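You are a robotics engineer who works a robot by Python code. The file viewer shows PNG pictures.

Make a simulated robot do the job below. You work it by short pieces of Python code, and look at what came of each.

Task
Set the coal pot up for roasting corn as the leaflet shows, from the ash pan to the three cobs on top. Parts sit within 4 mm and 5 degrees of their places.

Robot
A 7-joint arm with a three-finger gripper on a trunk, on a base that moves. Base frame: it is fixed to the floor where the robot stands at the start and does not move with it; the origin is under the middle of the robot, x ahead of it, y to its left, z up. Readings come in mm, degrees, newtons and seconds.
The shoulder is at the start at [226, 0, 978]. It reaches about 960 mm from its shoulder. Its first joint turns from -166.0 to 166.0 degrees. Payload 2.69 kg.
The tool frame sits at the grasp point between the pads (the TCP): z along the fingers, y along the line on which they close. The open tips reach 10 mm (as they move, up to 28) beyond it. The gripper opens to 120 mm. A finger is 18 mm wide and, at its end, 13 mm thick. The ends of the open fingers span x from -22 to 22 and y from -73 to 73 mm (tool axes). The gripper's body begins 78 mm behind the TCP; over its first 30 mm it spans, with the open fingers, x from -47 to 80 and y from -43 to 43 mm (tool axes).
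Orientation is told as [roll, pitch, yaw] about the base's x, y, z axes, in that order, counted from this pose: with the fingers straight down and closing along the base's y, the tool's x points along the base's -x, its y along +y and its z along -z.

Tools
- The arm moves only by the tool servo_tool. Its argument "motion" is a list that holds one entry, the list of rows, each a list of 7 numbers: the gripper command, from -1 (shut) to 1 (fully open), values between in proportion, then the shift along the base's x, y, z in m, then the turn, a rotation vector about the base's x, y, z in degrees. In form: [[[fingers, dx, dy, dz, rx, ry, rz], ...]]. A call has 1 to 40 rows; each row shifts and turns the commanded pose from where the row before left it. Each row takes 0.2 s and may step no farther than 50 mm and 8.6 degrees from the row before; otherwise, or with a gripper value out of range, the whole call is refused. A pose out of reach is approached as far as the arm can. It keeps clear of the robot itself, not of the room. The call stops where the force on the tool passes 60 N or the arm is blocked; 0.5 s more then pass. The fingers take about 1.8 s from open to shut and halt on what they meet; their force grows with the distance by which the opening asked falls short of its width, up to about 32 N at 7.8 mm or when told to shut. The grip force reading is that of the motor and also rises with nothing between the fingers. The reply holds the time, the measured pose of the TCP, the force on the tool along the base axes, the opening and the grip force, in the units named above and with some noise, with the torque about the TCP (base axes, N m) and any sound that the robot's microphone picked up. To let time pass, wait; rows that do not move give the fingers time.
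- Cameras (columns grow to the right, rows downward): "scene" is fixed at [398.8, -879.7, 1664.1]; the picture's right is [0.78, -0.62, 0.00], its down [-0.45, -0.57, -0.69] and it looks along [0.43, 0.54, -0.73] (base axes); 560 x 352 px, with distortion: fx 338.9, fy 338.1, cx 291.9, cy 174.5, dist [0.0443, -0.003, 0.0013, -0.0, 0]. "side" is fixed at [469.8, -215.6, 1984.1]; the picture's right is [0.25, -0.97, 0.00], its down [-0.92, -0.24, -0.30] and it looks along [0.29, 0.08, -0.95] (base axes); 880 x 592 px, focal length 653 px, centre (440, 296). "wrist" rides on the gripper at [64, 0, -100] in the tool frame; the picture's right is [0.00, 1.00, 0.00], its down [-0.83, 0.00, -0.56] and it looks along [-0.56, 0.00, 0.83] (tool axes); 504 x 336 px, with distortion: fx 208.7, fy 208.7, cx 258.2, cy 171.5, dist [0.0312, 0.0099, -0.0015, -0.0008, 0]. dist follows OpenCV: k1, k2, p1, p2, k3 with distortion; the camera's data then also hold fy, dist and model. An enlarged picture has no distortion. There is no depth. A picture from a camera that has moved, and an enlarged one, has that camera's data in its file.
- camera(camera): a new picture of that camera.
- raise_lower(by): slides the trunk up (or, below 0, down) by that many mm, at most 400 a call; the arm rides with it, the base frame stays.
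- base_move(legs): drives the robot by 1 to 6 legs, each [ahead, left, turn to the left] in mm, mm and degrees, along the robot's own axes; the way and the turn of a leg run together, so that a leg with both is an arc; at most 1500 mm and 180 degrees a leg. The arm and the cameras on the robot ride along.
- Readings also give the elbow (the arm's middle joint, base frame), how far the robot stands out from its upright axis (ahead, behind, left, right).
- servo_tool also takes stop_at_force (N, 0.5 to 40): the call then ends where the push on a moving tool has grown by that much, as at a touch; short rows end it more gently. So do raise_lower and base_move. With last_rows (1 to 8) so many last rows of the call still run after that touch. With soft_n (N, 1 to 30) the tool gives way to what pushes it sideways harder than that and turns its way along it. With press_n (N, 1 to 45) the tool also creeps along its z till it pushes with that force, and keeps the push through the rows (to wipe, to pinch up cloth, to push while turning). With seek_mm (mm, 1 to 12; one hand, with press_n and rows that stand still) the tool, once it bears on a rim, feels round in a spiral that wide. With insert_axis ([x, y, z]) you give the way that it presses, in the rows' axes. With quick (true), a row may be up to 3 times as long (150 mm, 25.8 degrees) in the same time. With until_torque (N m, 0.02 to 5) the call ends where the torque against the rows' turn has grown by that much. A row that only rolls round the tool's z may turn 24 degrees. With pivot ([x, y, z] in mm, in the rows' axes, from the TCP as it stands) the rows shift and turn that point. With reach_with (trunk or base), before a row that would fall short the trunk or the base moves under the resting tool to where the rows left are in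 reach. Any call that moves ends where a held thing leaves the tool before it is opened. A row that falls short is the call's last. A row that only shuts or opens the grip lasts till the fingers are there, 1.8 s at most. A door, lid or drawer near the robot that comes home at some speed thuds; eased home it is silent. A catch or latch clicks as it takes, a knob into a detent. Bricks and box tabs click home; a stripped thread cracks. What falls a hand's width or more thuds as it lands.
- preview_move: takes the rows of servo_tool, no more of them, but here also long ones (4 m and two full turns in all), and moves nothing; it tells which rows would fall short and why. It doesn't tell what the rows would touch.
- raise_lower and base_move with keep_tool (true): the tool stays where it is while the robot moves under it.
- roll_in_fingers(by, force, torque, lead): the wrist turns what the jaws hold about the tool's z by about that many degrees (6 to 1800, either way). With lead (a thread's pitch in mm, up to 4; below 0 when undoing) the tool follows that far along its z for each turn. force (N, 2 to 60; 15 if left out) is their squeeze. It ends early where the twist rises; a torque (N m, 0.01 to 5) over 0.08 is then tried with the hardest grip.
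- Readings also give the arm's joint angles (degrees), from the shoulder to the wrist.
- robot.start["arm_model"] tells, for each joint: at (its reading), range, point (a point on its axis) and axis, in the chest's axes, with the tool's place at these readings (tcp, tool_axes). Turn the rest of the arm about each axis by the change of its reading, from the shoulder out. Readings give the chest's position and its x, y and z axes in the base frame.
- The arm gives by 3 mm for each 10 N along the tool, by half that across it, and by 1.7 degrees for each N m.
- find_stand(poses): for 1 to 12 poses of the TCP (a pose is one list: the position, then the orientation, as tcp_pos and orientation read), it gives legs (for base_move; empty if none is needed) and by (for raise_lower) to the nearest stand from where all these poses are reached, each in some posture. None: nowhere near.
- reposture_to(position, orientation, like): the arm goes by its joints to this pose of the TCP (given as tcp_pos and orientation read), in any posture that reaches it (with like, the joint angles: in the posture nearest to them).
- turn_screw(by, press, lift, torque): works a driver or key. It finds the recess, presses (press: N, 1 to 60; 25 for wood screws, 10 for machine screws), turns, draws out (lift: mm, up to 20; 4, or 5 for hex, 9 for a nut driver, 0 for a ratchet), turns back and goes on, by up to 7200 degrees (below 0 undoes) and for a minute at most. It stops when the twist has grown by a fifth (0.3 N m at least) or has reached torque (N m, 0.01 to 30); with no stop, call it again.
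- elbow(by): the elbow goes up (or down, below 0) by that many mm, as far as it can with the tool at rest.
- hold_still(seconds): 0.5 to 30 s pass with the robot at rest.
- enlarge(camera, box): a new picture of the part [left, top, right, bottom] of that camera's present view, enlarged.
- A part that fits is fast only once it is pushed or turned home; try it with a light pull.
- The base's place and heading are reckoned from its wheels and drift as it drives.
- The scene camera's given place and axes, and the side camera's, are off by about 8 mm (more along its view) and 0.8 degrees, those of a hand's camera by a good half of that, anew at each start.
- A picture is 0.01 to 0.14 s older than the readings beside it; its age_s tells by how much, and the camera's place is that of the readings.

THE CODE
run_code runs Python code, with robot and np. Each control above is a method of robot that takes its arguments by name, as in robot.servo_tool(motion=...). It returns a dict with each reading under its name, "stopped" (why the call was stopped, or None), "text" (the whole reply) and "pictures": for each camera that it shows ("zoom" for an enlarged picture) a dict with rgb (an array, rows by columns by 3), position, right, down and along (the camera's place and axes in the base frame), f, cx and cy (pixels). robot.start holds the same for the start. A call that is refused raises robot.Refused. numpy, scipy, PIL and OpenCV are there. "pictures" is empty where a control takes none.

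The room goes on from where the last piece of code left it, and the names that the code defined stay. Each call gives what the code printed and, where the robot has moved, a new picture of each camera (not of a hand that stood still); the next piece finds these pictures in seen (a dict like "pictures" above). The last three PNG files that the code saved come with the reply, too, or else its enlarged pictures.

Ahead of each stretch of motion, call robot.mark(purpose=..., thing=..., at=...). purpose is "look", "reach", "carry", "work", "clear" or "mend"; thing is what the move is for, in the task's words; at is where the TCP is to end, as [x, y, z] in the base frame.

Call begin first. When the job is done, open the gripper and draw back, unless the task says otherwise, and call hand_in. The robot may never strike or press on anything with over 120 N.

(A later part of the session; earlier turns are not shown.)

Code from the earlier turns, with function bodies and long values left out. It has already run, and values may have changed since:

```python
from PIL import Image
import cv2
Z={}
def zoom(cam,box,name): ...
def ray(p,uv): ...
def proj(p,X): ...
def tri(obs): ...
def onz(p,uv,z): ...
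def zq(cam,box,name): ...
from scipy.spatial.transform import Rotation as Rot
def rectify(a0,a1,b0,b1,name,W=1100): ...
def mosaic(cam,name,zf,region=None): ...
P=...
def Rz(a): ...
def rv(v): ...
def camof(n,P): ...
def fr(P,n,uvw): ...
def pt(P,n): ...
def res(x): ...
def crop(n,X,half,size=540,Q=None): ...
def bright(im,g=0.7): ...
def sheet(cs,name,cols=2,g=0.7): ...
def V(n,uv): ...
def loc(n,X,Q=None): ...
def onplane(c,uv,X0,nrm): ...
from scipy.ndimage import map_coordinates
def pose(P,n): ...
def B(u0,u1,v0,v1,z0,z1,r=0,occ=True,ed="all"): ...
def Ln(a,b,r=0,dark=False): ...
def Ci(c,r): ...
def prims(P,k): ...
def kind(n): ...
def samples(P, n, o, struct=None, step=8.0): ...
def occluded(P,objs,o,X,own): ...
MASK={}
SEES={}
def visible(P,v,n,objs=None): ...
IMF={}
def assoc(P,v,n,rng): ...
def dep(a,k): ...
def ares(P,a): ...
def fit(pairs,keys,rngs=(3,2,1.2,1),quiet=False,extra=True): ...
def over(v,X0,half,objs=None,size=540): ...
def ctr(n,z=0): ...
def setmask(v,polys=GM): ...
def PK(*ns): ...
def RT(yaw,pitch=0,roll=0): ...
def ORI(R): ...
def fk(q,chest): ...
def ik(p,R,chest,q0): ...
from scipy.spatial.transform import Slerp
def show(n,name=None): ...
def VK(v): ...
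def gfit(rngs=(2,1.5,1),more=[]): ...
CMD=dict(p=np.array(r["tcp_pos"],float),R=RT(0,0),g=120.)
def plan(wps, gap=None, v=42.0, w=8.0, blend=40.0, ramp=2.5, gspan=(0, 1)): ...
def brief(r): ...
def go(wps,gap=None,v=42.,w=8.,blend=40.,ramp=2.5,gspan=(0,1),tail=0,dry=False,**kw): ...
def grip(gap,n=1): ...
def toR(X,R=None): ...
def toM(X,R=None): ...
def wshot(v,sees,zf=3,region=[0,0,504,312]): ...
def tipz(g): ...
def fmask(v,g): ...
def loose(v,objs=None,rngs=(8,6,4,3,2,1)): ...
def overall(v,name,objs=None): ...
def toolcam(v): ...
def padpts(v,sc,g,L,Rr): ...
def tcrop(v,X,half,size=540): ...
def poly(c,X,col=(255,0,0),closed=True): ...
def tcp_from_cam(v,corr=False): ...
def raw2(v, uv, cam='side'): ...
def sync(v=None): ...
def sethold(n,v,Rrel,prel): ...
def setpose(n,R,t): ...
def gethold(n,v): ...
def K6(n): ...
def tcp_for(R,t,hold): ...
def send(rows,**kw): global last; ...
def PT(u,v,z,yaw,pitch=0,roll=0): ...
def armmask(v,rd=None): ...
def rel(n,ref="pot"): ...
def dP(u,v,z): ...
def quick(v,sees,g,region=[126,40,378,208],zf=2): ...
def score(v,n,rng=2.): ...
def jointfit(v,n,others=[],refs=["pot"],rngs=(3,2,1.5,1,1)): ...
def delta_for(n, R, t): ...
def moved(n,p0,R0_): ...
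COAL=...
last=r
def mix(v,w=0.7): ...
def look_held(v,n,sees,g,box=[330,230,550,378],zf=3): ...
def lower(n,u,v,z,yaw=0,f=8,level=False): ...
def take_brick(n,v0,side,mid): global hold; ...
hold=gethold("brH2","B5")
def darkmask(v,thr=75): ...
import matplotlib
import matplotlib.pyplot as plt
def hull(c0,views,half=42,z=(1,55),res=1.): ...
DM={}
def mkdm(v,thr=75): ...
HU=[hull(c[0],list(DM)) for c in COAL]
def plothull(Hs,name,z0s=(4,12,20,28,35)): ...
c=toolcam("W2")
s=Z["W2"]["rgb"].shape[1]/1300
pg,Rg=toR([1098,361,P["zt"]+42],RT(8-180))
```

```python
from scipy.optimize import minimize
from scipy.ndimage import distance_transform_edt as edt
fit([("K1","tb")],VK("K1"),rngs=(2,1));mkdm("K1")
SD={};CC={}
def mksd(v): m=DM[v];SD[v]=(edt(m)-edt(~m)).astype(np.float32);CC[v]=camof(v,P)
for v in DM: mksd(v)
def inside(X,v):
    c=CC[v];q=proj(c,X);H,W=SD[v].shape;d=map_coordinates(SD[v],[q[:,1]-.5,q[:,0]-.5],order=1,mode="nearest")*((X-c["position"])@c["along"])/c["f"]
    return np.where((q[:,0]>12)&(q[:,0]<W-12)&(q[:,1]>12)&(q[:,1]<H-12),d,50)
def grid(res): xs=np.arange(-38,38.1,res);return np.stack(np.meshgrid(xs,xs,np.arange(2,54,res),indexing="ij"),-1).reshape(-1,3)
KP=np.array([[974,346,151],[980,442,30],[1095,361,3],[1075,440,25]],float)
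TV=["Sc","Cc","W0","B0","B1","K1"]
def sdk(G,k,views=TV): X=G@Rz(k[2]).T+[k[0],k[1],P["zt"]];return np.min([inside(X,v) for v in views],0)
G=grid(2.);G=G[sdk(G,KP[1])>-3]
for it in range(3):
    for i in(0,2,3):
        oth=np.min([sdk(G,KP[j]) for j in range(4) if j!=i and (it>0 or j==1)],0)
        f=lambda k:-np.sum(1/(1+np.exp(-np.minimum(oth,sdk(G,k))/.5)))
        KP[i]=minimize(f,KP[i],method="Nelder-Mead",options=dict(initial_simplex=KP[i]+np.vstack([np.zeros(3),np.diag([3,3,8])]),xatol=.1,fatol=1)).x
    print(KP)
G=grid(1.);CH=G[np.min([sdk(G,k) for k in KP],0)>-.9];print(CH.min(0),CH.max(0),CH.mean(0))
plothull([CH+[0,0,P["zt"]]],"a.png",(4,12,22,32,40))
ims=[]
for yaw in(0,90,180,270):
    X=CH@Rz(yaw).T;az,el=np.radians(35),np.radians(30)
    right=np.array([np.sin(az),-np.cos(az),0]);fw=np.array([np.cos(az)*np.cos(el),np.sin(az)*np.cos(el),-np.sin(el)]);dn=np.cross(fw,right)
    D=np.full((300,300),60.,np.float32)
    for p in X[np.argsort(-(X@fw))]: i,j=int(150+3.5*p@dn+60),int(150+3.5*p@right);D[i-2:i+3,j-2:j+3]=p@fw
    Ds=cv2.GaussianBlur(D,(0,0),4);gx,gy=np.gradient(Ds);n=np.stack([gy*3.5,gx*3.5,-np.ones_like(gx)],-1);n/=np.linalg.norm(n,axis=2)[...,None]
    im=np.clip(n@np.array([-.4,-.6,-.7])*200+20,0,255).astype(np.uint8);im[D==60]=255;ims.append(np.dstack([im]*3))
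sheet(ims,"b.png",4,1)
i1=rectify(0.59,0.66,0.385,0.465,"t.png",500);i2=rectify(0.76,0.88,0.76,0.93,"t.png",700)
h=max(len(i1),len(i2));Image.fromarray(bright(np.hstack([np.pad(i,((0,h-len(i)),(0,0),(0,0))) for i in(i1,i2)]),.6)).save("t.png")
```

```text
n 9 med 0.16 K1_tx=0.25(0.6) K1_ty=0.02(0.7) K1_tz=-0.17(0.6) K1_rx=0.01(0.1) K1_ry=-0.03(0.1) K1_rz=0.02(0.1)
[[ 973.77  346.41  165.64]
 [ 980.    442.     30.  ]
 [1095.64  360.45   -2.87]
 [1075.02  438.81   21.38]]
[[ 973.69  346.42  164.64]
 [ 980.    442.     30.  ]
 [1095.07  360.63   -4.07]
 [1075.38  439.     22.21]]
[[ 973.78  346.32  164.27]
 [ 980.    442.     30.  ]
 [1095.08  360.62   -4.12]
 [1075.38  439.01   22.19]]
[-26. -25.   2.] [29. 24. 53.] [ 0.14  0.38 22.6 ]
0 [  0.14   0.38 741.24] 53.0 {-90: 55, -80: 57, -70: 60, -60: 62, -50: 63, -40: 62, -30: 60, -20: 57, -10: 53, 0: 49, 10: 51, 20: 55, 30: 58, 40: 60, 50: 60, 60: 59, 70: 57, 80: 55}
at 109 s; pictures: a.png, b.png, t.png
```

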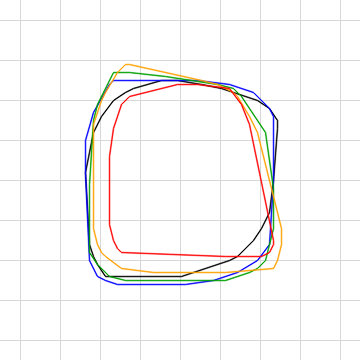

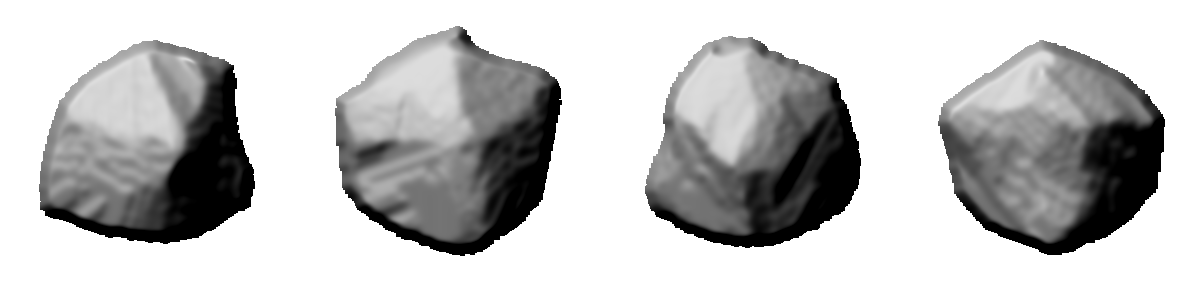

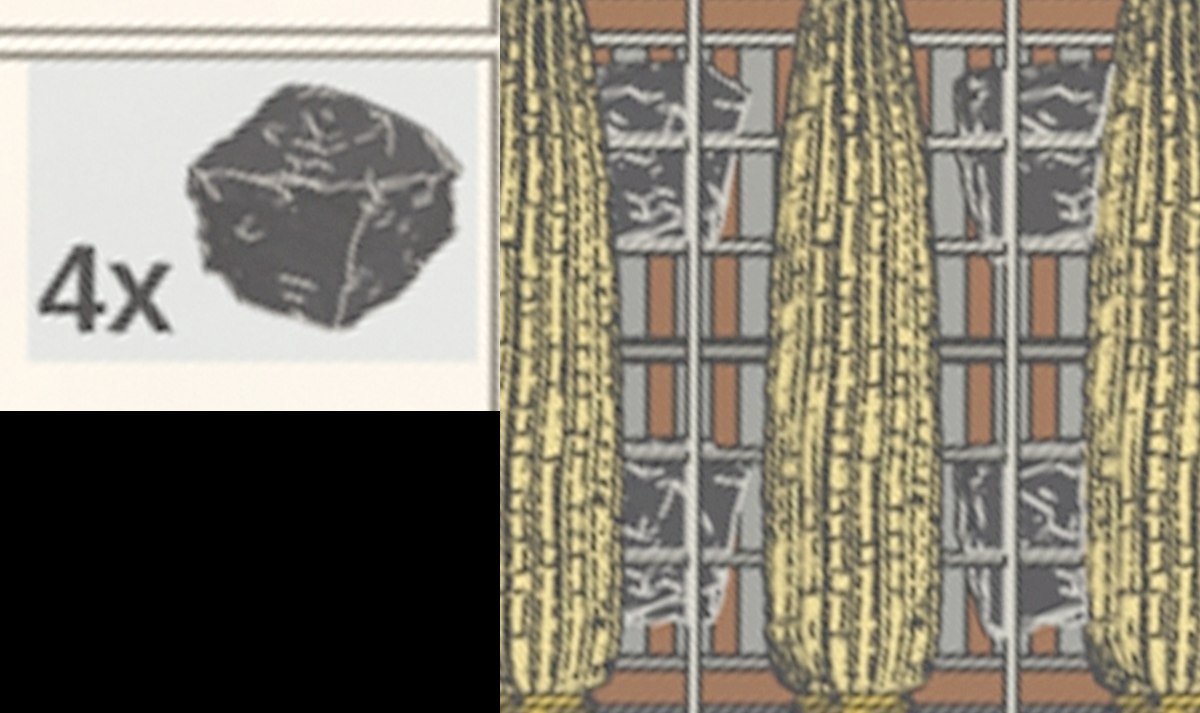

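```python
from scipy.spatial import cKDTree
from scipy.ndimage import gaussian_filter1d as gf
sdv=np.min([sdk(CH,k) for k in KP],0);CS=CH[((sdv<.6)&(CH[:,2]<=45))|(CH[:,2]==45)|(CH[:,2]==2)]
SHAPE={"co":CS}
def silh(v,n,Q=None):
    Q=Q or P;c=camof(v,Q);R,t=pose(Q,n);S=SHAPE[n[:2]];X=S@R.T+t;q=proj(c,X);ppm=c["f"]/((t-c["position"])@c["along"])
    s=3/ppm;o=q.min(0)-10/s;qq=((q-o)*s).round().astype(int);m=np.zeros(tuple(qq.max(0)[::-1]+12),np.uint8);m[qq[:,1],qq[:,0]]=1
    m=cv2.morphologyEx(m,cv2.MORPH_CLOSE,cv2.getStructuringElement(cv2.MORPH_ELLIPSE,(15,15)))
    ct=max(cv2.findContours(m,cv2.RETR_EXTERNAL,cv2.CHAIN_APPROX_NONE)[0],key=len)[:,0].astype(float)
    cs=gf(ct,2,axis=0,mode="wrap")/s+o;tg=gf(ct,5,axis=0,order=1,mode="wrap");tg/=np.linalg.norm(tg,axis=1)[:,None]
    cs,tg=cs[::6],tg[::6];j=cKDTree(q).query(cs)[1];H,W=c["rgb"].shape[:2]
    ok=(cs[:,0]>12)&(cs[:,0]<W-12)&(cs[:,1]>12)&(cs[:,1]<H-12)&~occluded(Q,[k for k in SEES.get(v,[]) if kind(k)],c["position"],X[j],n)
    if v in MASK: ok[ok]&=~MASK[v][cs[ok,1].astype(int),cs[ok,0].astype(int)]
    return c,S[j][ok],cs[ok],tg[ok],(cs-q[j])[ok],ppm
def silfit(views,n,keys,rngs=(4,3,2,1.5,1),quiet=False):
    for k in keys: P.setdefault(k,0.)
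    for rng in rngs:
        rs=[];Js=[];tot=0
        for v in views:
            c,S,q,t,off,ppm=silh(v,n);tot+=len(q)
            if len(q)==0: continue
            if v not in IMF: IMF[v]=cv2.GaussianBlur(np.sqrt(c["rgb"].astype(np.float32)*255),(0,0),0.8)
            nr=np.stack([-t[:,1],t[:,0]],1);R=max(rng*ppm,2.);s=np.arange(-int(R)-3,int(R)+3.01,.25)
            pts=q[:,None,None]+nr[:,None,None]*s[None,:,None,None]+t[:,None,None]*np.array([-2,-1,0,1,2.])[None,None,:,None]-0.5
            pr=np.stack([map_coordinates(IMF[v][...,k],[pts[...,1],pts[...,0]],order=1,mode="nearest").mean(2) for k in range(3)],-1)
            if n[:2]=="cb": pr=np.concatenate([pr*.35,1.5*((pr[...,:1]+pr[...,1:2])/2-pr[...,2:])],-1)
            g=np.linalg.norm(gf(pr,4,axis=1,order=1),axis=2)*4;pk=(g>=np.roll(g,1,1))&(g>=np.roll(g,-1,1))&(np.abs(s)[None]<=R)
            sc=np.where(pk,g*np.exp(-(s[None]/R)**2),0);j=sc.argmax(1);gd=sc.max(1)>2.
            def rf(Q): R_,t_=pose(Q,n);return (((proj(c,S@R_.T+t_)+off-q)*nr).sum(1)-s[j])[gd]/ppm
            r=rf(P);rs.append(r);Js.append(np.stack([(rf({**P,k:P[k]+.01})-r)/.01 for k in keys],1))
        r=np.concatenate(rs);J=np.vstack(Js);dx=np.zeros(len(keys))
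        for it in range(10):
            w=1/(1+((r+J@dx)/(.5*rng))**2);dx=-np.linalg.solve(J.T@(J*w[:,None])+np.eye(len(keys))*.3,J.T@(w*r))
        for k,d in zip(keys,dx): P[k]+=d
    sc=(np.abs(r+J@dx)<1).sum()/tot
    if not quiet: print(n,"n",tot,"score %.2f"%sc," ".join("%s=%.1f"%(k,P[k]) for k in keys))
    return sc
def silover(v,ns,X0,half,size=540):
    cc=crop(v,X0,half,size);im=bright(cc["rgb"],.6).copy()
    for n in ns:
        c,S,q,t,off,ppm=silh(v,n)
        for a in (q-[c["cx"],c["cy"]])*cc["f"]/c["f"]+[cc["cx"],cc["cy"]]: cv2.circle(im,tuple(((a-.5)*16).astype(int).tolist()),20,(255,0,0),-1,cv2.LINE_AA,4)
    return im
for i in range(4): P.update({"co%d_x"%i:KP[i,0],"co%d_y"%i:KP[i,1],"co%d_a"%i:KP[i,2]});silfit(["Sc","Cc","K1","B1"],"co%d"%i,PK("co%d"%i),(2,1))
def coal_pose(n,dpsi,z=39.5): return toR(fr(P,n,[1.0,0,z]),RT(P[n+"_a"]+dpsi))
mix("K1");pg,Rg=coal_pose("co2",-90)
robot.mark(purpose="reach",thing="coal",at=pg.tolist())
go([(pg+[0,0,42],Rg),(pg,Rg)],gap=76,v=20,blend=10)
wshot("K2",["tb"],zf=2,region=[126,40,378,208]);fmask("K2",76)
for k in"xya": P["coQ_"+k]=P["co2_"+k]
silfit(["K2"],"coQ",PK("coQ"));a,b=tcp_from_cam("K2",True);print(loc("coQ",a),ORI(b)[2]-P["coQ_a"])
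sheet([silover("K2",["coQ"],ctr("coQ",22),55),silover("K1",["co2","co3"],ctr("co2",22),55)],"a.png",2,1)
```

```text
co0 n 339 score 0.83 co0_x=973.8 co0_y=346.7 co0_a=164.0
co1 n 311 score 0.86 co1_x=979.7 co1_y=442.4 co1_a=30.7
co2 n 323 score 0.79 co2_x=1095.3 co2_y=361.3 co2_a=-4.2
co3 n 325 score 0.90 co3_x=1075.4 co3_y=439.5 co3_a=22.3
t 112.9 tcp [1095.9, 358.9, 757.3] ori [0.0, 0.3, -94.4] F [0.4, 0.2, 1.9] M [0.02, -0.01, 0.0] gap 76.2 0.1 q [9.5, 94.7, -95.8, 62.7, -83.0, 86.8, -33.6] stop None
    ["joints allow a turn about the tool's z of: [210.0, -130.0]"]
    meas-cum [979.27 259.01 796.17]
   cmd [1092.67  358.34  758.14] [  0.     0.   -94.46]
K2 1 tiles [504 332] {'position': np.float64(0.0), 'right': np.float64(0.0), 'down': np.float64(0.0), 'along': np.float64(0.0)} [417]
coQ n 89 score 0.81 coQ_x=1096.4 coQ_y=360.7 coQ_a=-3.4
[ 2.2  2.2 38. ] -90.75203474167655
at 113 s; pictures: scene, wrist, side, a.png
```

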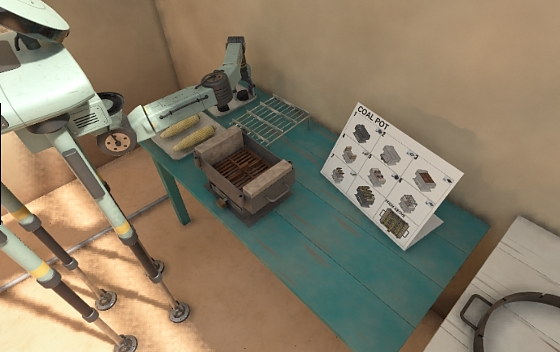

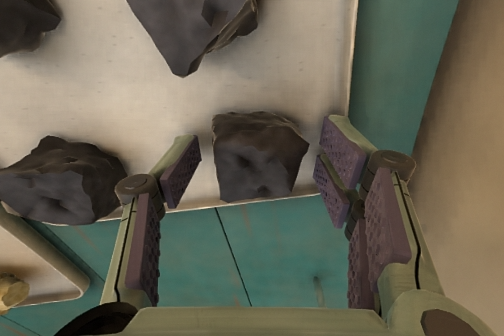

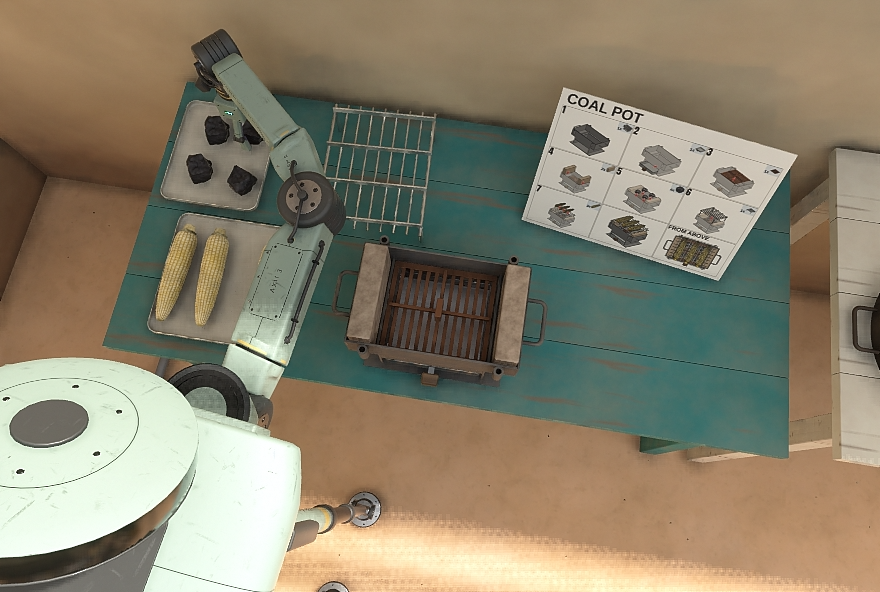

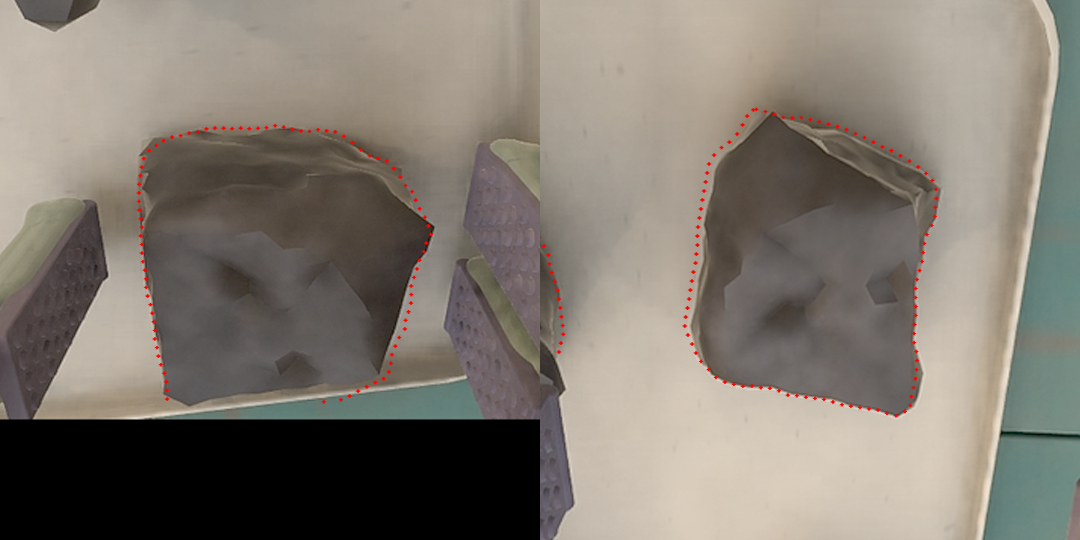

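```python
INPOT=["pot","grH","brH1","brH2"]
def carry_coal(n,vq,u,v,vn,mid=None):
    global hold
    hold=gethold(n,vq);grip(0)
    if not 42<last["finger_gap"]<60: return False
    w=vq+"h";wshot(w,["tb"],zf=2,region=[126,60,378,228]);fmask(w,last["finger_gap"]);silfit([w],n,PK(n));hold=gethold(n,w);print("hold",hold[1],Rot.from_matrix(hold[0]).as_euler("xyz",degrees=True))
    tg=tcp_for(Rz(P["pot_a"]-90),fr(P,"pot",[u,v,128]),hold)
    robot.mark(purpose="carry",thing="coal",at=(tg[0]-[0,0,34]).tolist())
    sl=Slerp([0,1],Rot.from_matrix([CMD["R"],tg[1]]));p0=CMD["p"];m=p0+(tg[0]-p0)*.55;m[2]=958;e=tg[0].copy();e[2]=958
    go([(p0+[0,0,75],None),(m,sl(.65).as_matrix() if mid is None else mid),(e,tg[1]),tg],v=38,blend=30,tail=1)
    look_coal(n,vn);return True
def look_coal(n,vn):
    wshot(vn,INPOT,zf=2);fmask(vn,last["finger_gap"]);sethold(n,vn,*hold)
    m0=MASK[vn].copy();R,t=pose(P,n);m=m0.astype(np.uint8);cv2.fillConvexPoly(m,cv2.convexHull(proj(camof(vn,P),(CS-[0,0,22])*1.2@R.T+t+[0,0,22]).astype(np.int32)),1);MASK[vn]=m>0
    loose(vn,rngs=(3,2,1,1));MASK[vn]=m0;sethold(n,vn,*hold);silfit([vn],n,PK(n)+[n+"_dz"]);rel(n);hold=gethold(n,vn)
    sheet([silover(vn,[n],ctr(n,22),55),over(vn,ctr(n,22),130)],"a.png",2,1)
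for k in"xya": P["co2_"+k]=P["coQ_"+k]
carry_coal("co2","K2",48,-52.2,"K3")
```

```text
t 114.2 tcp [1095.4, 359.1, 757.5] ori [-0.3, 0.0, -94.4] F [0.3, 0.2, 2.8] M [0.02, 0.07, -0.03] gap 52.2 31.4 q [9.2, 94.7, -95.9, 62.2, -82.8, 87.2, -33.8] stop None
    ['mean force: [-0.01, -0.08, 1.21]', "joints allow a turn about the tool's z of: [210.0, -130.0]"]
    meas-cum [978.77 259.21 796.37]
K2h 1 tiles [506 333] {'position': np.float64(0.0), 'right': np.float64(0.0), 'down': np.float64(0.0), 'along': np.float64(0.0)} [415]
co2 n 68 score 0.84 co2_x=1096.4 co2_y=360.3 co2_a=-3.1
hold [-2.29 -1.71 38.04] [-179.93    0.15   88.94]
t 119.4 tcp [833.2, -185.7, 883.7] ori [-0.2, -0.1, -175.8] F [0.4, 1.3, 0.5] M [-0.01, 0.0, 0.0] gap 52.2 31.3 q [96.5, 103.8, -79.4, 106.7, -73.5, 96.0, 7.3] stop None
    ["joints allow a turn about the tool's z of: [80.0, -180.0]"]
    meas-cum [977.39 259.43 796.03]
   cmd [ 831.85 -186.68  884.68] [  -0.15   -0.07 -175.78]
K3 6 tiles [981 611] {'position': np.float64(1.1368683772161603e-13), 'right': np.float64(0.0), 'down': np.float64(1.1102230246251565e-16), 'along': np.float64(0.0)} [422, 423, 422, 416]
Traceback (most recent call last):
  File "code54", line 19, in <module>
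    carry_coal("co2","K2",48,-52.2,"K3")
    ~~~~~~~~~~^^^^^^^^^^^^^^^^^^^^^^^^^^
  File "code54", line 12, in carry_coal
    look_coal(n,vn);return True
    ~~~~~~~~~^^^^^^
  File "code54", line 14, in look_coal
    wshot(vn,INPOT,zf=2);fmask(vn,last["finger_gap"]);sethold(n,vn,*hold)
                                                                    ^^^^
UnboundLocalError: cannot access local variable 'hold' where it is not associated with a value
at 119 s; pictures: scene, wrist, side, 490_zoom.png, 491_zoom.png, 492_zoom.png
```

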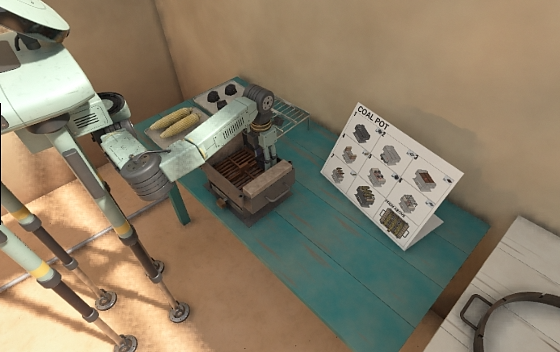

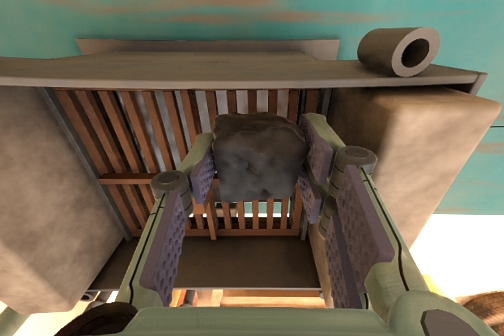

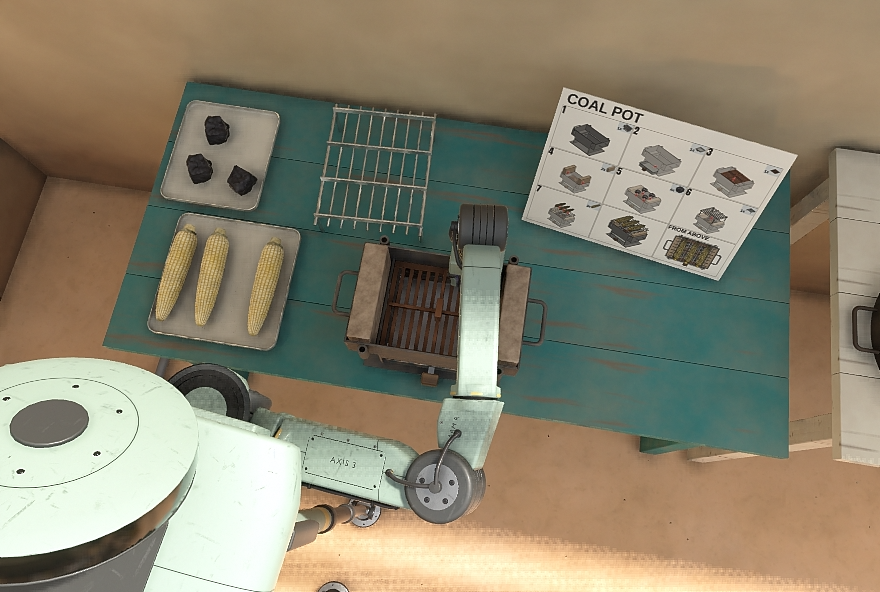

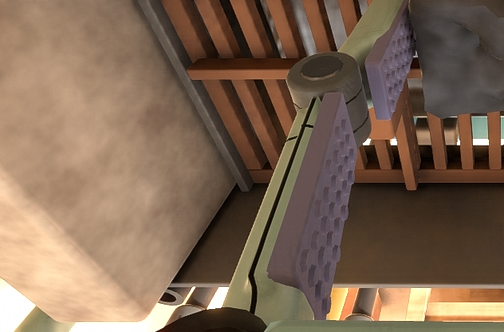

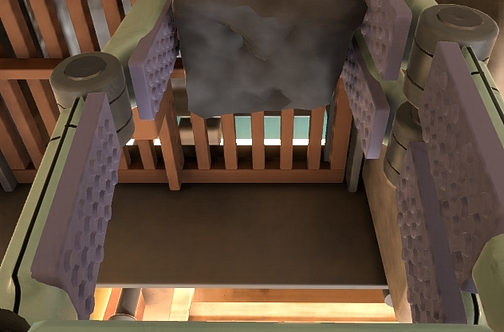

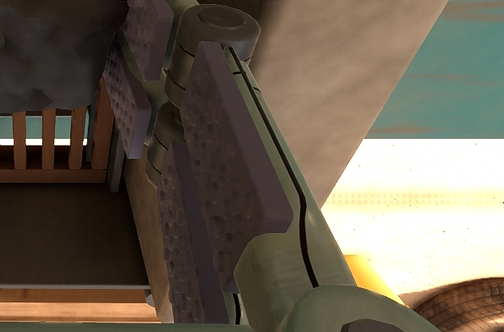

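```python
PLACED=[]
def look_coal(n,vn):
    wshot(vn,INPOT,zf=2);fmask(vn,last["finger_gap"]);sethold(n,vn,*hold)
    m0=MASK[vn].copy();m=m0.astype(np.uint8)
    for k in [n]+PLACED:
        R,t=pose(P,k);cv2.fillConvexPoly(m,cv2.convexHull(proj(camof(vn,P),(CS-[0,0,22])*1.2@R.T+t+[0,0,22]).astype(np.int32)),1)
    MASK[vn]=m>0;loose(vn,rngs=(3,2,1,1));MASK[vn]=m0;sethold(n,vn,*hold);rel(n)
    sheet([silover(vn,[n],ctr(n,22),55),over(vn,ctr(n,22),130)],"a.png",2,1)
    sethold("coQ",vn,*hold);sc=silfit([vn],"coQ",PK("coQ"),(2,1.5,1));rel("coQ");return np.linalg.norm(ctr("coQ")-ctr(n))
print(look_coal("co2","K3"))
```

```text
K3 6 tiles [981 611] {'position': np.float64(1.1368683772161603e-13), 'right': np.float64(0.0), 'down': np.float64(1.1102230246251565e-16), 'along': np.float64(0.0)} [422, 423, 422, 416]
n 251 med 0.24 K3_tx=0.65(0.2) K3_ty=1.11(0.5) K3_tz=0.46(0.3) K3_rx=0.13(0.1) K3_ry=0.03(0.1) K3_rz=-0.01(0.1)
co2 in pot [ 49.1 -50.5 127.2] yaw -90.02 up-vector deg [ 0.15 -0.11]
coQ n 68 score 0.78 coQ_x=835.6 coQ_y=-181.4 coQ_a=-86.4
coQ in pot [ 48.7 -50.5 127.2] yaw -91.92 up-vector deg [ 0.15 -0.11]
0.4504537792215096
at 119 s; pictures: a.png
```

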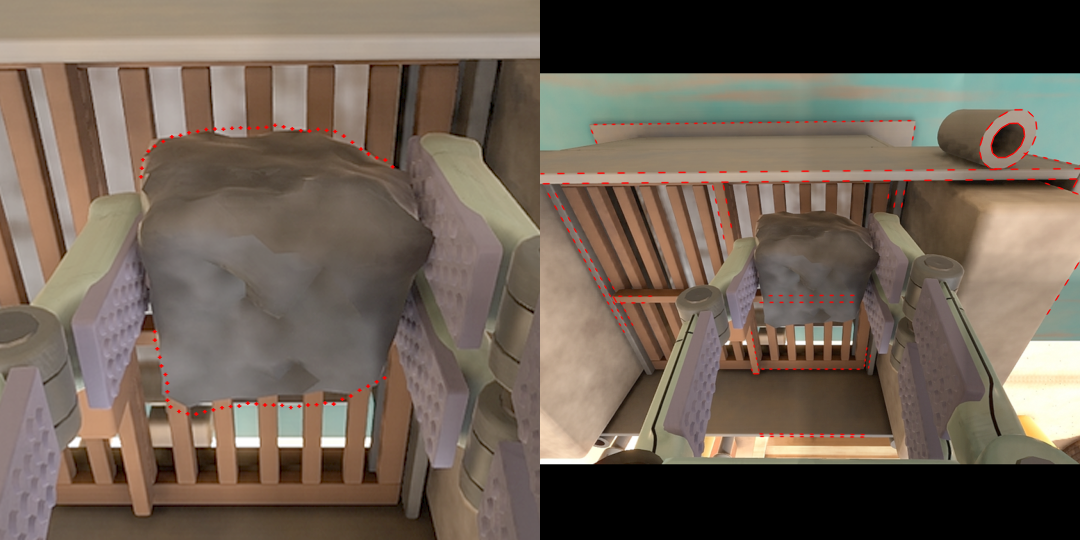

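```python
def set_coal(n,u,v,vn,yaw=-90):
    lower(n,u,v,91,yaw=yaw,f=3.5)
    e=look_coal(n,vn);d=loc("pot",ctr(n))
    ok=e<2.5 and d[2]<95.5 and abs(d[0]-u)<3 and abs(d[1]-v)<3
    if ok:
        robot.mark(purpose="clear",thing="coal",at=(CMD["p"]+[0,0,90]).tolist());grip(last["finger_gap"]+11);PLACED.append(n)
    return ok
def to_coal(n,dpsi,vn,mid=None):
    pg,Rg=coal_pose(n,dpsi);robot.mark(purpose="reach",thing="coal",at=pg.tolist())
    p0=CMD["p"];e=p0.copy();e[2]=945;m=p0+(pg-p0)*.4;m[2]=945;sl=Slerp([0,1],Rot.from_matrix([CMD["R"],Rg]))
    go([(e,None),(m,sl(.4).as_matrix() if mid is None else mid),(pg+[0,0,85],Rg),(pg+[0,0,50],Rg)],gap=76,gspan=(.35,.7),blend=25)
    return see_coal(n,vn)
def see_coal(n,vn):
    wshot(vn,["tb"],zf=2,region=[126,50,378,218]);fmask(vn,last["finger_gap"])
    sc=silfit([vn],n,PK(n));a,b=tcp_from_cam(vn,True);d=loc(n,a);print(d,ORI(b)[2]-P[n+"_a"])
    sheet([silover(vn,[n],ctr(n,22),55)],"b.png",1,1);return sc>.6 and np.abs(d[:2]).max()<6
if set_coal("co2",48,-52.2,"K4"):
    print(to_coal("co3",-90,"K5"))
    mosaic("side","S12",5,[350,240,526,358]);SEES["S12"]=INPOT;armmask("S12");silfit(["S12"],"co2",PK("co2"),(2,1.5,1));rel("co2")
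    sheet([silover("S12",PLACED,ctr("pot",120),110,800)],"c.png",1,1)
```

```text
t 122.5 tcp [834.0, -187.4, 849.6] ori [-0.3, -0.1, -175.6] F [0.3, 0.3, 1.1] M [-0.02, -0.01, 0.0] gap 52.2 31.4 q [96.7, 101.4, -82.6, 108.2, -76.6, 93.3, 7.5] stop stopped in row 13: the force on the tool changed by as much as was asked; the commanded pose now lies on the row's line, as far along as the tool got
    ['mean force: [-0.62, -0.31, 3.58]', "joints allow a turn about the tool's z of: [120.0, -180.0]", "stopped in row 13: the force on the tool changed by as much as was asked; the commanded pose now lies on the row's line, as far along as the tool got"]
    meas-cum [979.17 259.48 798.17]
K4 6 tiles [981 611] {'position': np.float64(1.1368683772161603e-13), 'right': np.float64(0.0), 'down': np.float64(1.1102230246251565e-16), 'along': np.float64(1.1102230246251565e-16)} [422, 423, 422, 416]
n 165 med 0.4 K4_tx=1.40(0.2) K4_ty=1.29(0.6) K4_tz=-0.48(0.3) K4_rx=0.05(0.2) K4_ry=0.13(0.1) K4_rz=0.01(0.1)
co2 in pot [ 49.3 -52.6  92.9] yaw -90.0 up-vector deg [ 0.17 -0.11]
coQ n 47 score 0.85 coQ_x=836.0 coQ_y=-183.2 coQ_a=-86.2
coQ in pot [ 48.9 -52.3  92.9] yaw -91.65 up-vector deg [ 0.17 -0.11]
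t 123.2 tcp [834.0, -187.4, 849.5] ori [-0.3, -0.1, -175.6] F [0.6, -1.4, 0.0] M [0.03, 0.01, -0.02] gap 62.7 0.1 q [96.7, 101.4, -82.6, 108.2, -76.6, 93.3, 7.5] stop None
    ['mean force: [-0.06, 0.15, -0.12]', "joints allow a turn about the tool's z of: [120.0, -180.0]"]
    meas-cum [979.17 259.48 798.07]
t 128.0 tcp [1075.7, 436.2, 807.1] ori [-0.2, -0.2, -67.8] F [0.7, -0.2, -0.6] M [0.0, -0.03, 0.0] gap 76.7 0.1 q [-1.1, 97.5, -92.9, 55.1, -82.3, 92.2, -56.9] stop None
    ["joints allow a turn about the tool's z of: [230.0, -110.0]"]
    meas-cum [978.69 257.66 797.6 ]
   cmd [1073.05  436.99  808.14] [  0.     0.   -67.94]
K5 1 tiles [505 332] {'position': np.float64(0.0), 'right': np.float64(0.0), 'down': np.float64(0.0), 'along': np.float64(0.0)} [416]
co3 n 105 score 0.66 co3_x=1077.3 co3_y=440.2 co3_a=22.5
[ 2.4 -1.2 88. ] -89.98696168953992
True
S12 1 tiles [879 591] {'position': np.float64(0.0), 'right': np.float64(0.0), 'down': np.float64(0.0), 'along': np.float64(0.0)} [3267]
co2 n 79 score 0.71 co2_x=836.1 co2_y=-182.8 co2_a=-86.1
co2 in pot [ 49.  -52.   92.9] yaw -91.6 up-vector deg [ 0.17 -0.11]
at 128 s; pictures: scene, wrist, side, a.png, b.png, c.png
```

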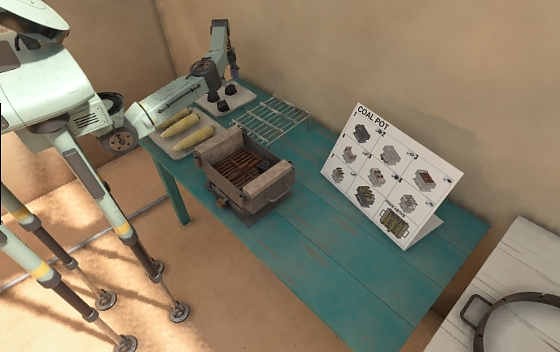

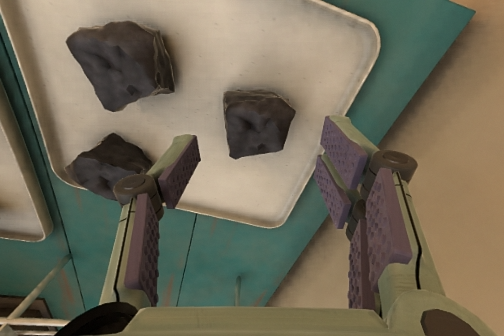

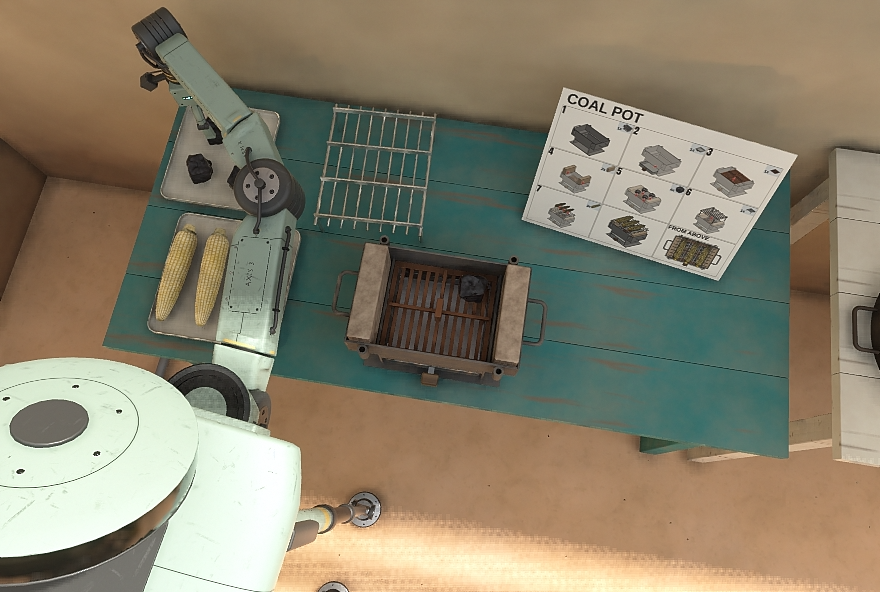

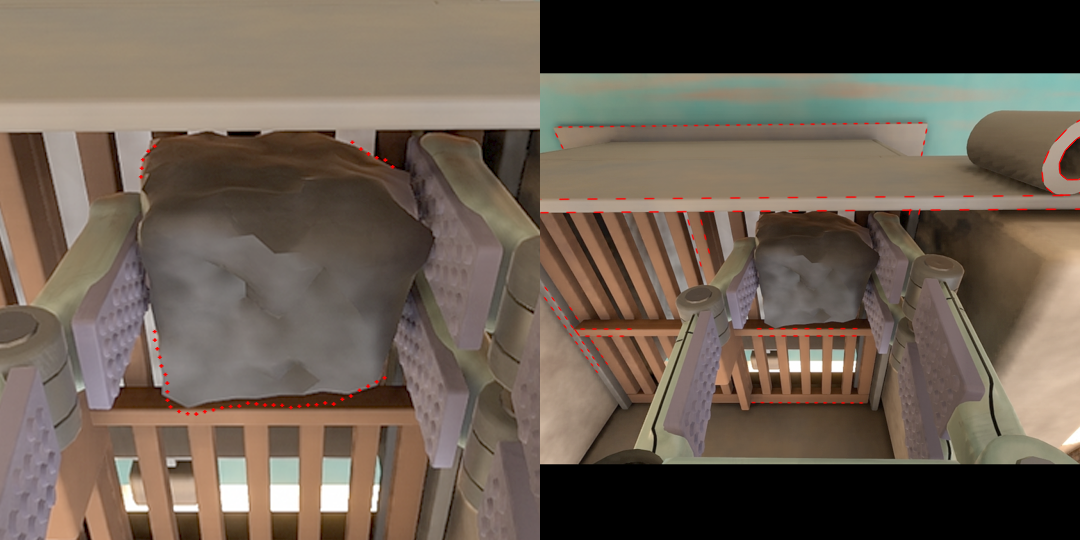

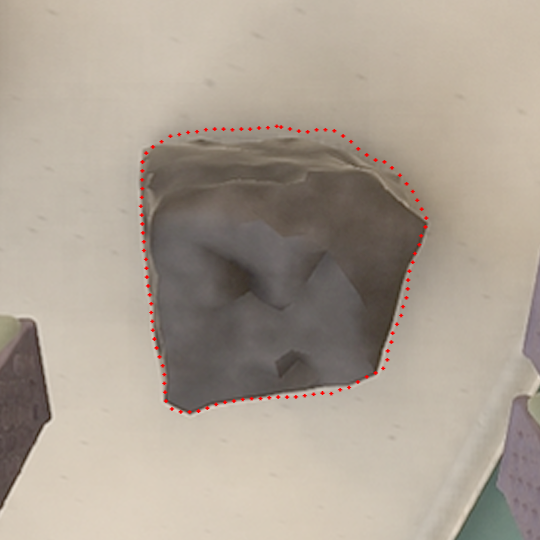

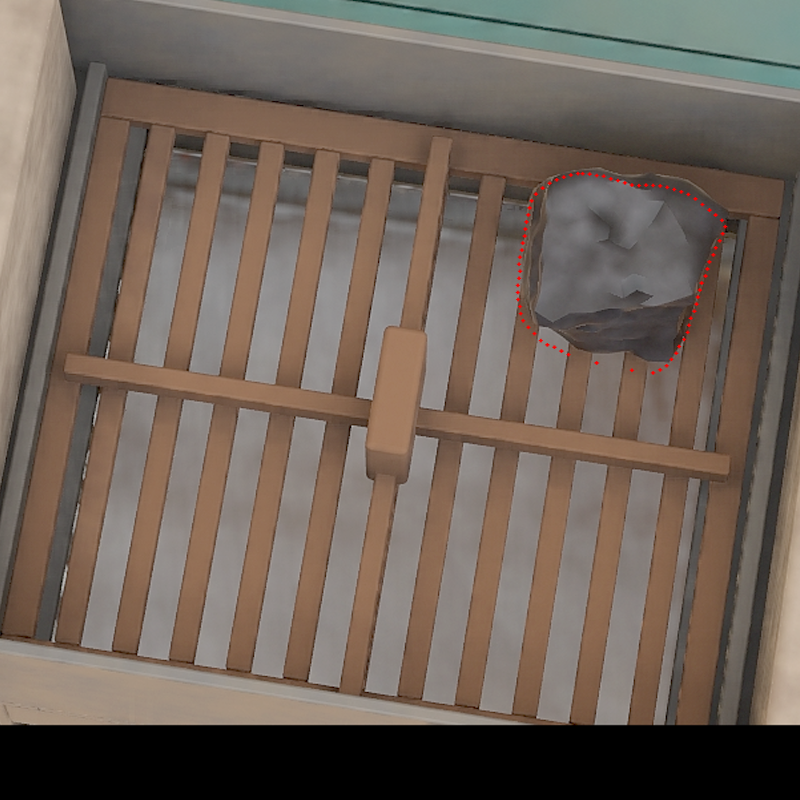

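```python
mosaic("scene","C12",6,[205,140,298,198]);SEES["C12"]=INPOT;armmask("C12")
setpose("co2",Rz(P["pot_a"]-91),fr(P,"pot",[51.5,-52,93]));silfit(["S12","C12"],"co2",PK("co2"),(2,1.5,1));rel("co2")
i1=[silover("S12",["co2"],ctr("co2",22),45),silover("C12",["co2"],ctr("co2",22),45)]
silfit(["S12","C12"],"co2",K6("co2"),(2,1.5,1,1,1));rel("co2");print(loc("pot",ctr("co2",22)))
sheet(i1+[silover("S12",["co2"],ctr("co2",22),45),silover("C12",["co2"],ctr("co2",22),45)],"c.png",2,1)
```

```text
C12 1 tiles [567 354] {'position': np.float64(0.0), 'right': np.float64(0.0), 'down': np.float64(0.0), 'along': np.float64(0.0)} [2006]
co2 n 128 score 0.87 co2_x=838.6 co2_y=-183.0 co2_a=-84.1
co2 in pot [ 51.4 -52.4  93. ] yaw -89.56 up-vector deg [0. 0.]
co2 n 116 score 0.91 co2_x=840.7 co2_y=-183.1 co2_a=-82.4 co2_dz=91.7 co2_p=2.4 co2_q=-0.6
co2 in pot [ 53.6 -52.7  91.7] yaw -87.86 up-vector deg [-2.42  0.51]
[ 52.6 -52.5 113.6]
at 128 s; pictures: c.png
```

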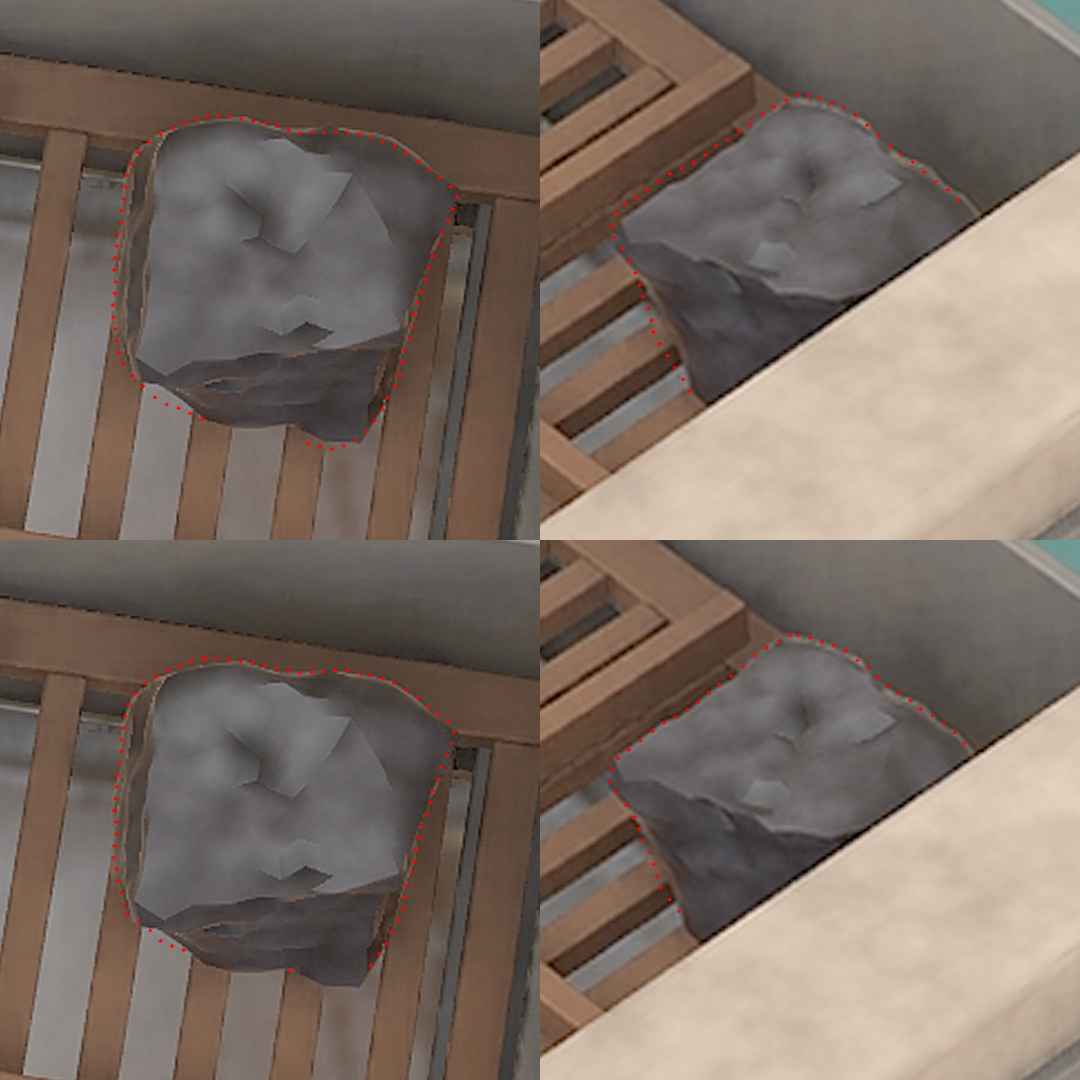

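```python
def enh(c):
    g=cv2.cvtColor(c["rgb"],cv2.COLOR_RGB2GRAY).astype(float);h=len(g)//2;a,b=np.percentile(g[h-90:h+90,h-90:h+90],[1,99]);return np.dstack([np.clip((g-a)/(b-a)*170+40,0,255).astype(np.uint8)]*3)
X0=ctr("co2",40);kk=[crop(v,X0,36,480) for v in("S12","C12","K4")]
X1=np.array([1075.4,439.5,P["zt"]+40]);kk+=[crop(v,X1,36,480) for v in("Sc","Cc","K5")]
sheet([enh(c) for c in kk],"a.png",3,1)
top=rectify(0.70,0.94,0.72,0.97,"t.png",1400);Image.fromarray(bright(top,.7)).save("t.png")
```

```text
at 128 s; pictures: a.png, t.png
```

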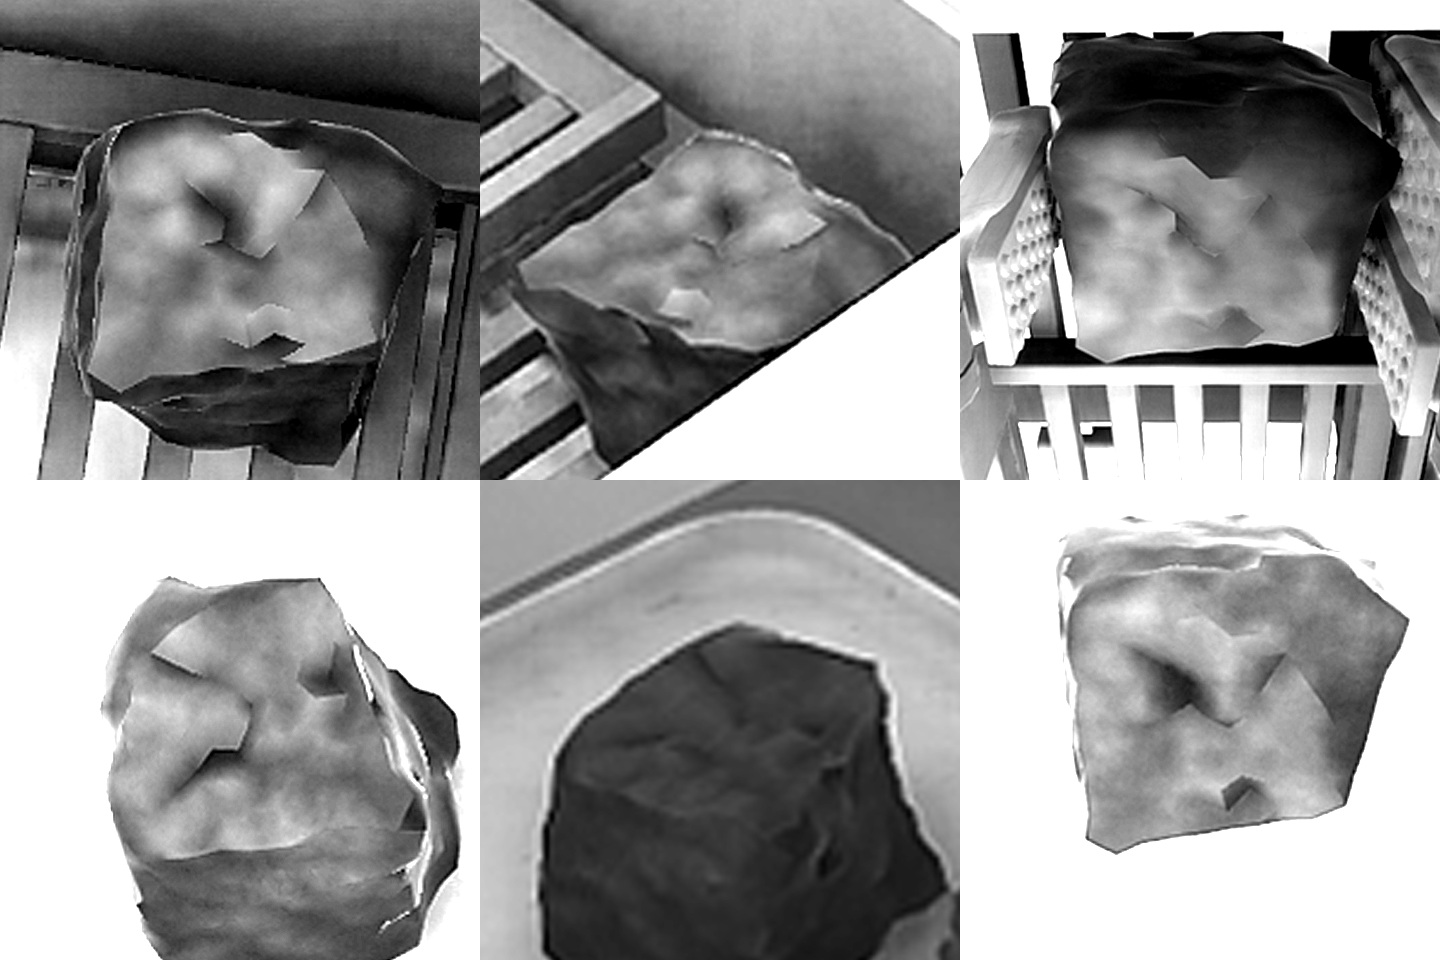

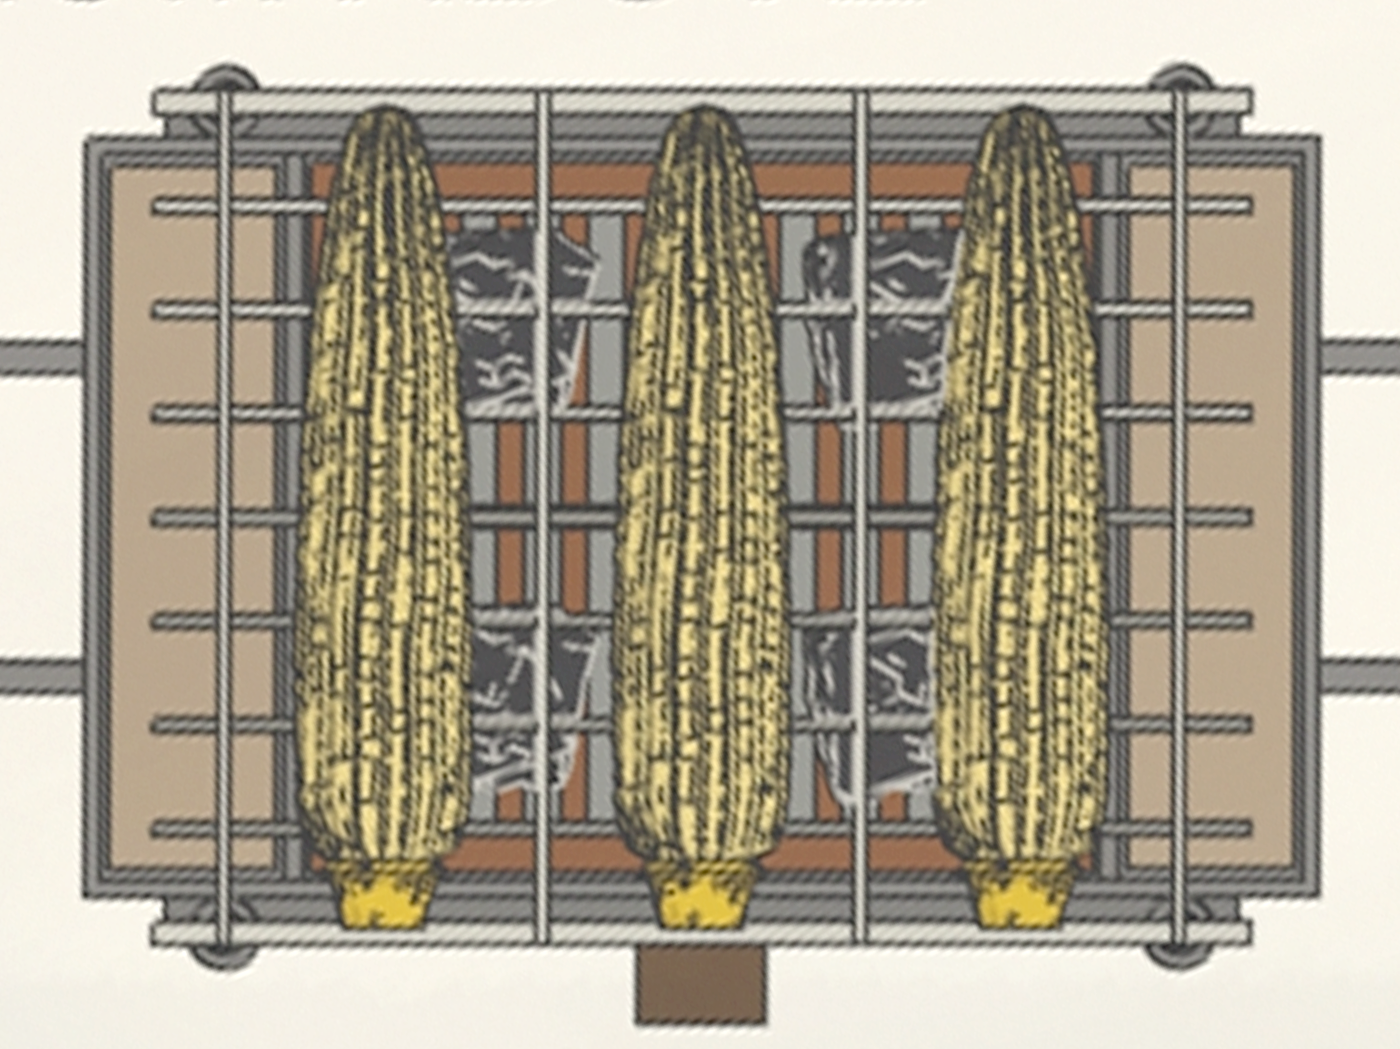

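```python
FT={"F1":[(325,171),(346,224),(312,194),(150,175),None,(328,173)],"F3":[(259,259),None,(256,257),(251,227),None,(269,246)],"F2":[(305,346),None,(302,328),None,None,(302,310)],"F4":[(122,391),None,(150,361),None,None,(156,373)],"F5":[(441,190),None,(441,157),(165,98),None,(449,141)]}
P.update(coT_x=1075.4,coT_y=439.5,coT_a=22.3)
for k,f in FT.items():
    s=k
    for ids,ref in(((0,2),"pot"),((0,1),"pot"),((3,5),"coT")):
        if all(f[i] for i in ids): t=tri([(kk[i],f[i]) for i in ids]);s+=" %s %s %s"%(ids,loc(ref,t[0]),t[1][0])
    print(s)
```

```text
F1 (0, 2) [ 62.8 -62.8 137. ] 0.4 (0, 1) [ 63.7 -63.3 134.4] 0.1 (3, 5) [12.  11.9 42.4] 0.8
F3 (0, 2) [ 49.2 -55.2 132.3] 0.4 (3, 5) [ 4.  -1.4 37.9] 0.6
F2 (0, 2) [ 36.3 -63.1 133.5] 1.2
F4 (0, 2) [ 26.2 -37.4 130.3] 1.0
F5 (0, 2) [ 65.  -81.  130.4] 0.0 (3, 5) [31.1 12.9 32.4] 0.1
at 128 s; pictures: none, as the robot has not moved
```

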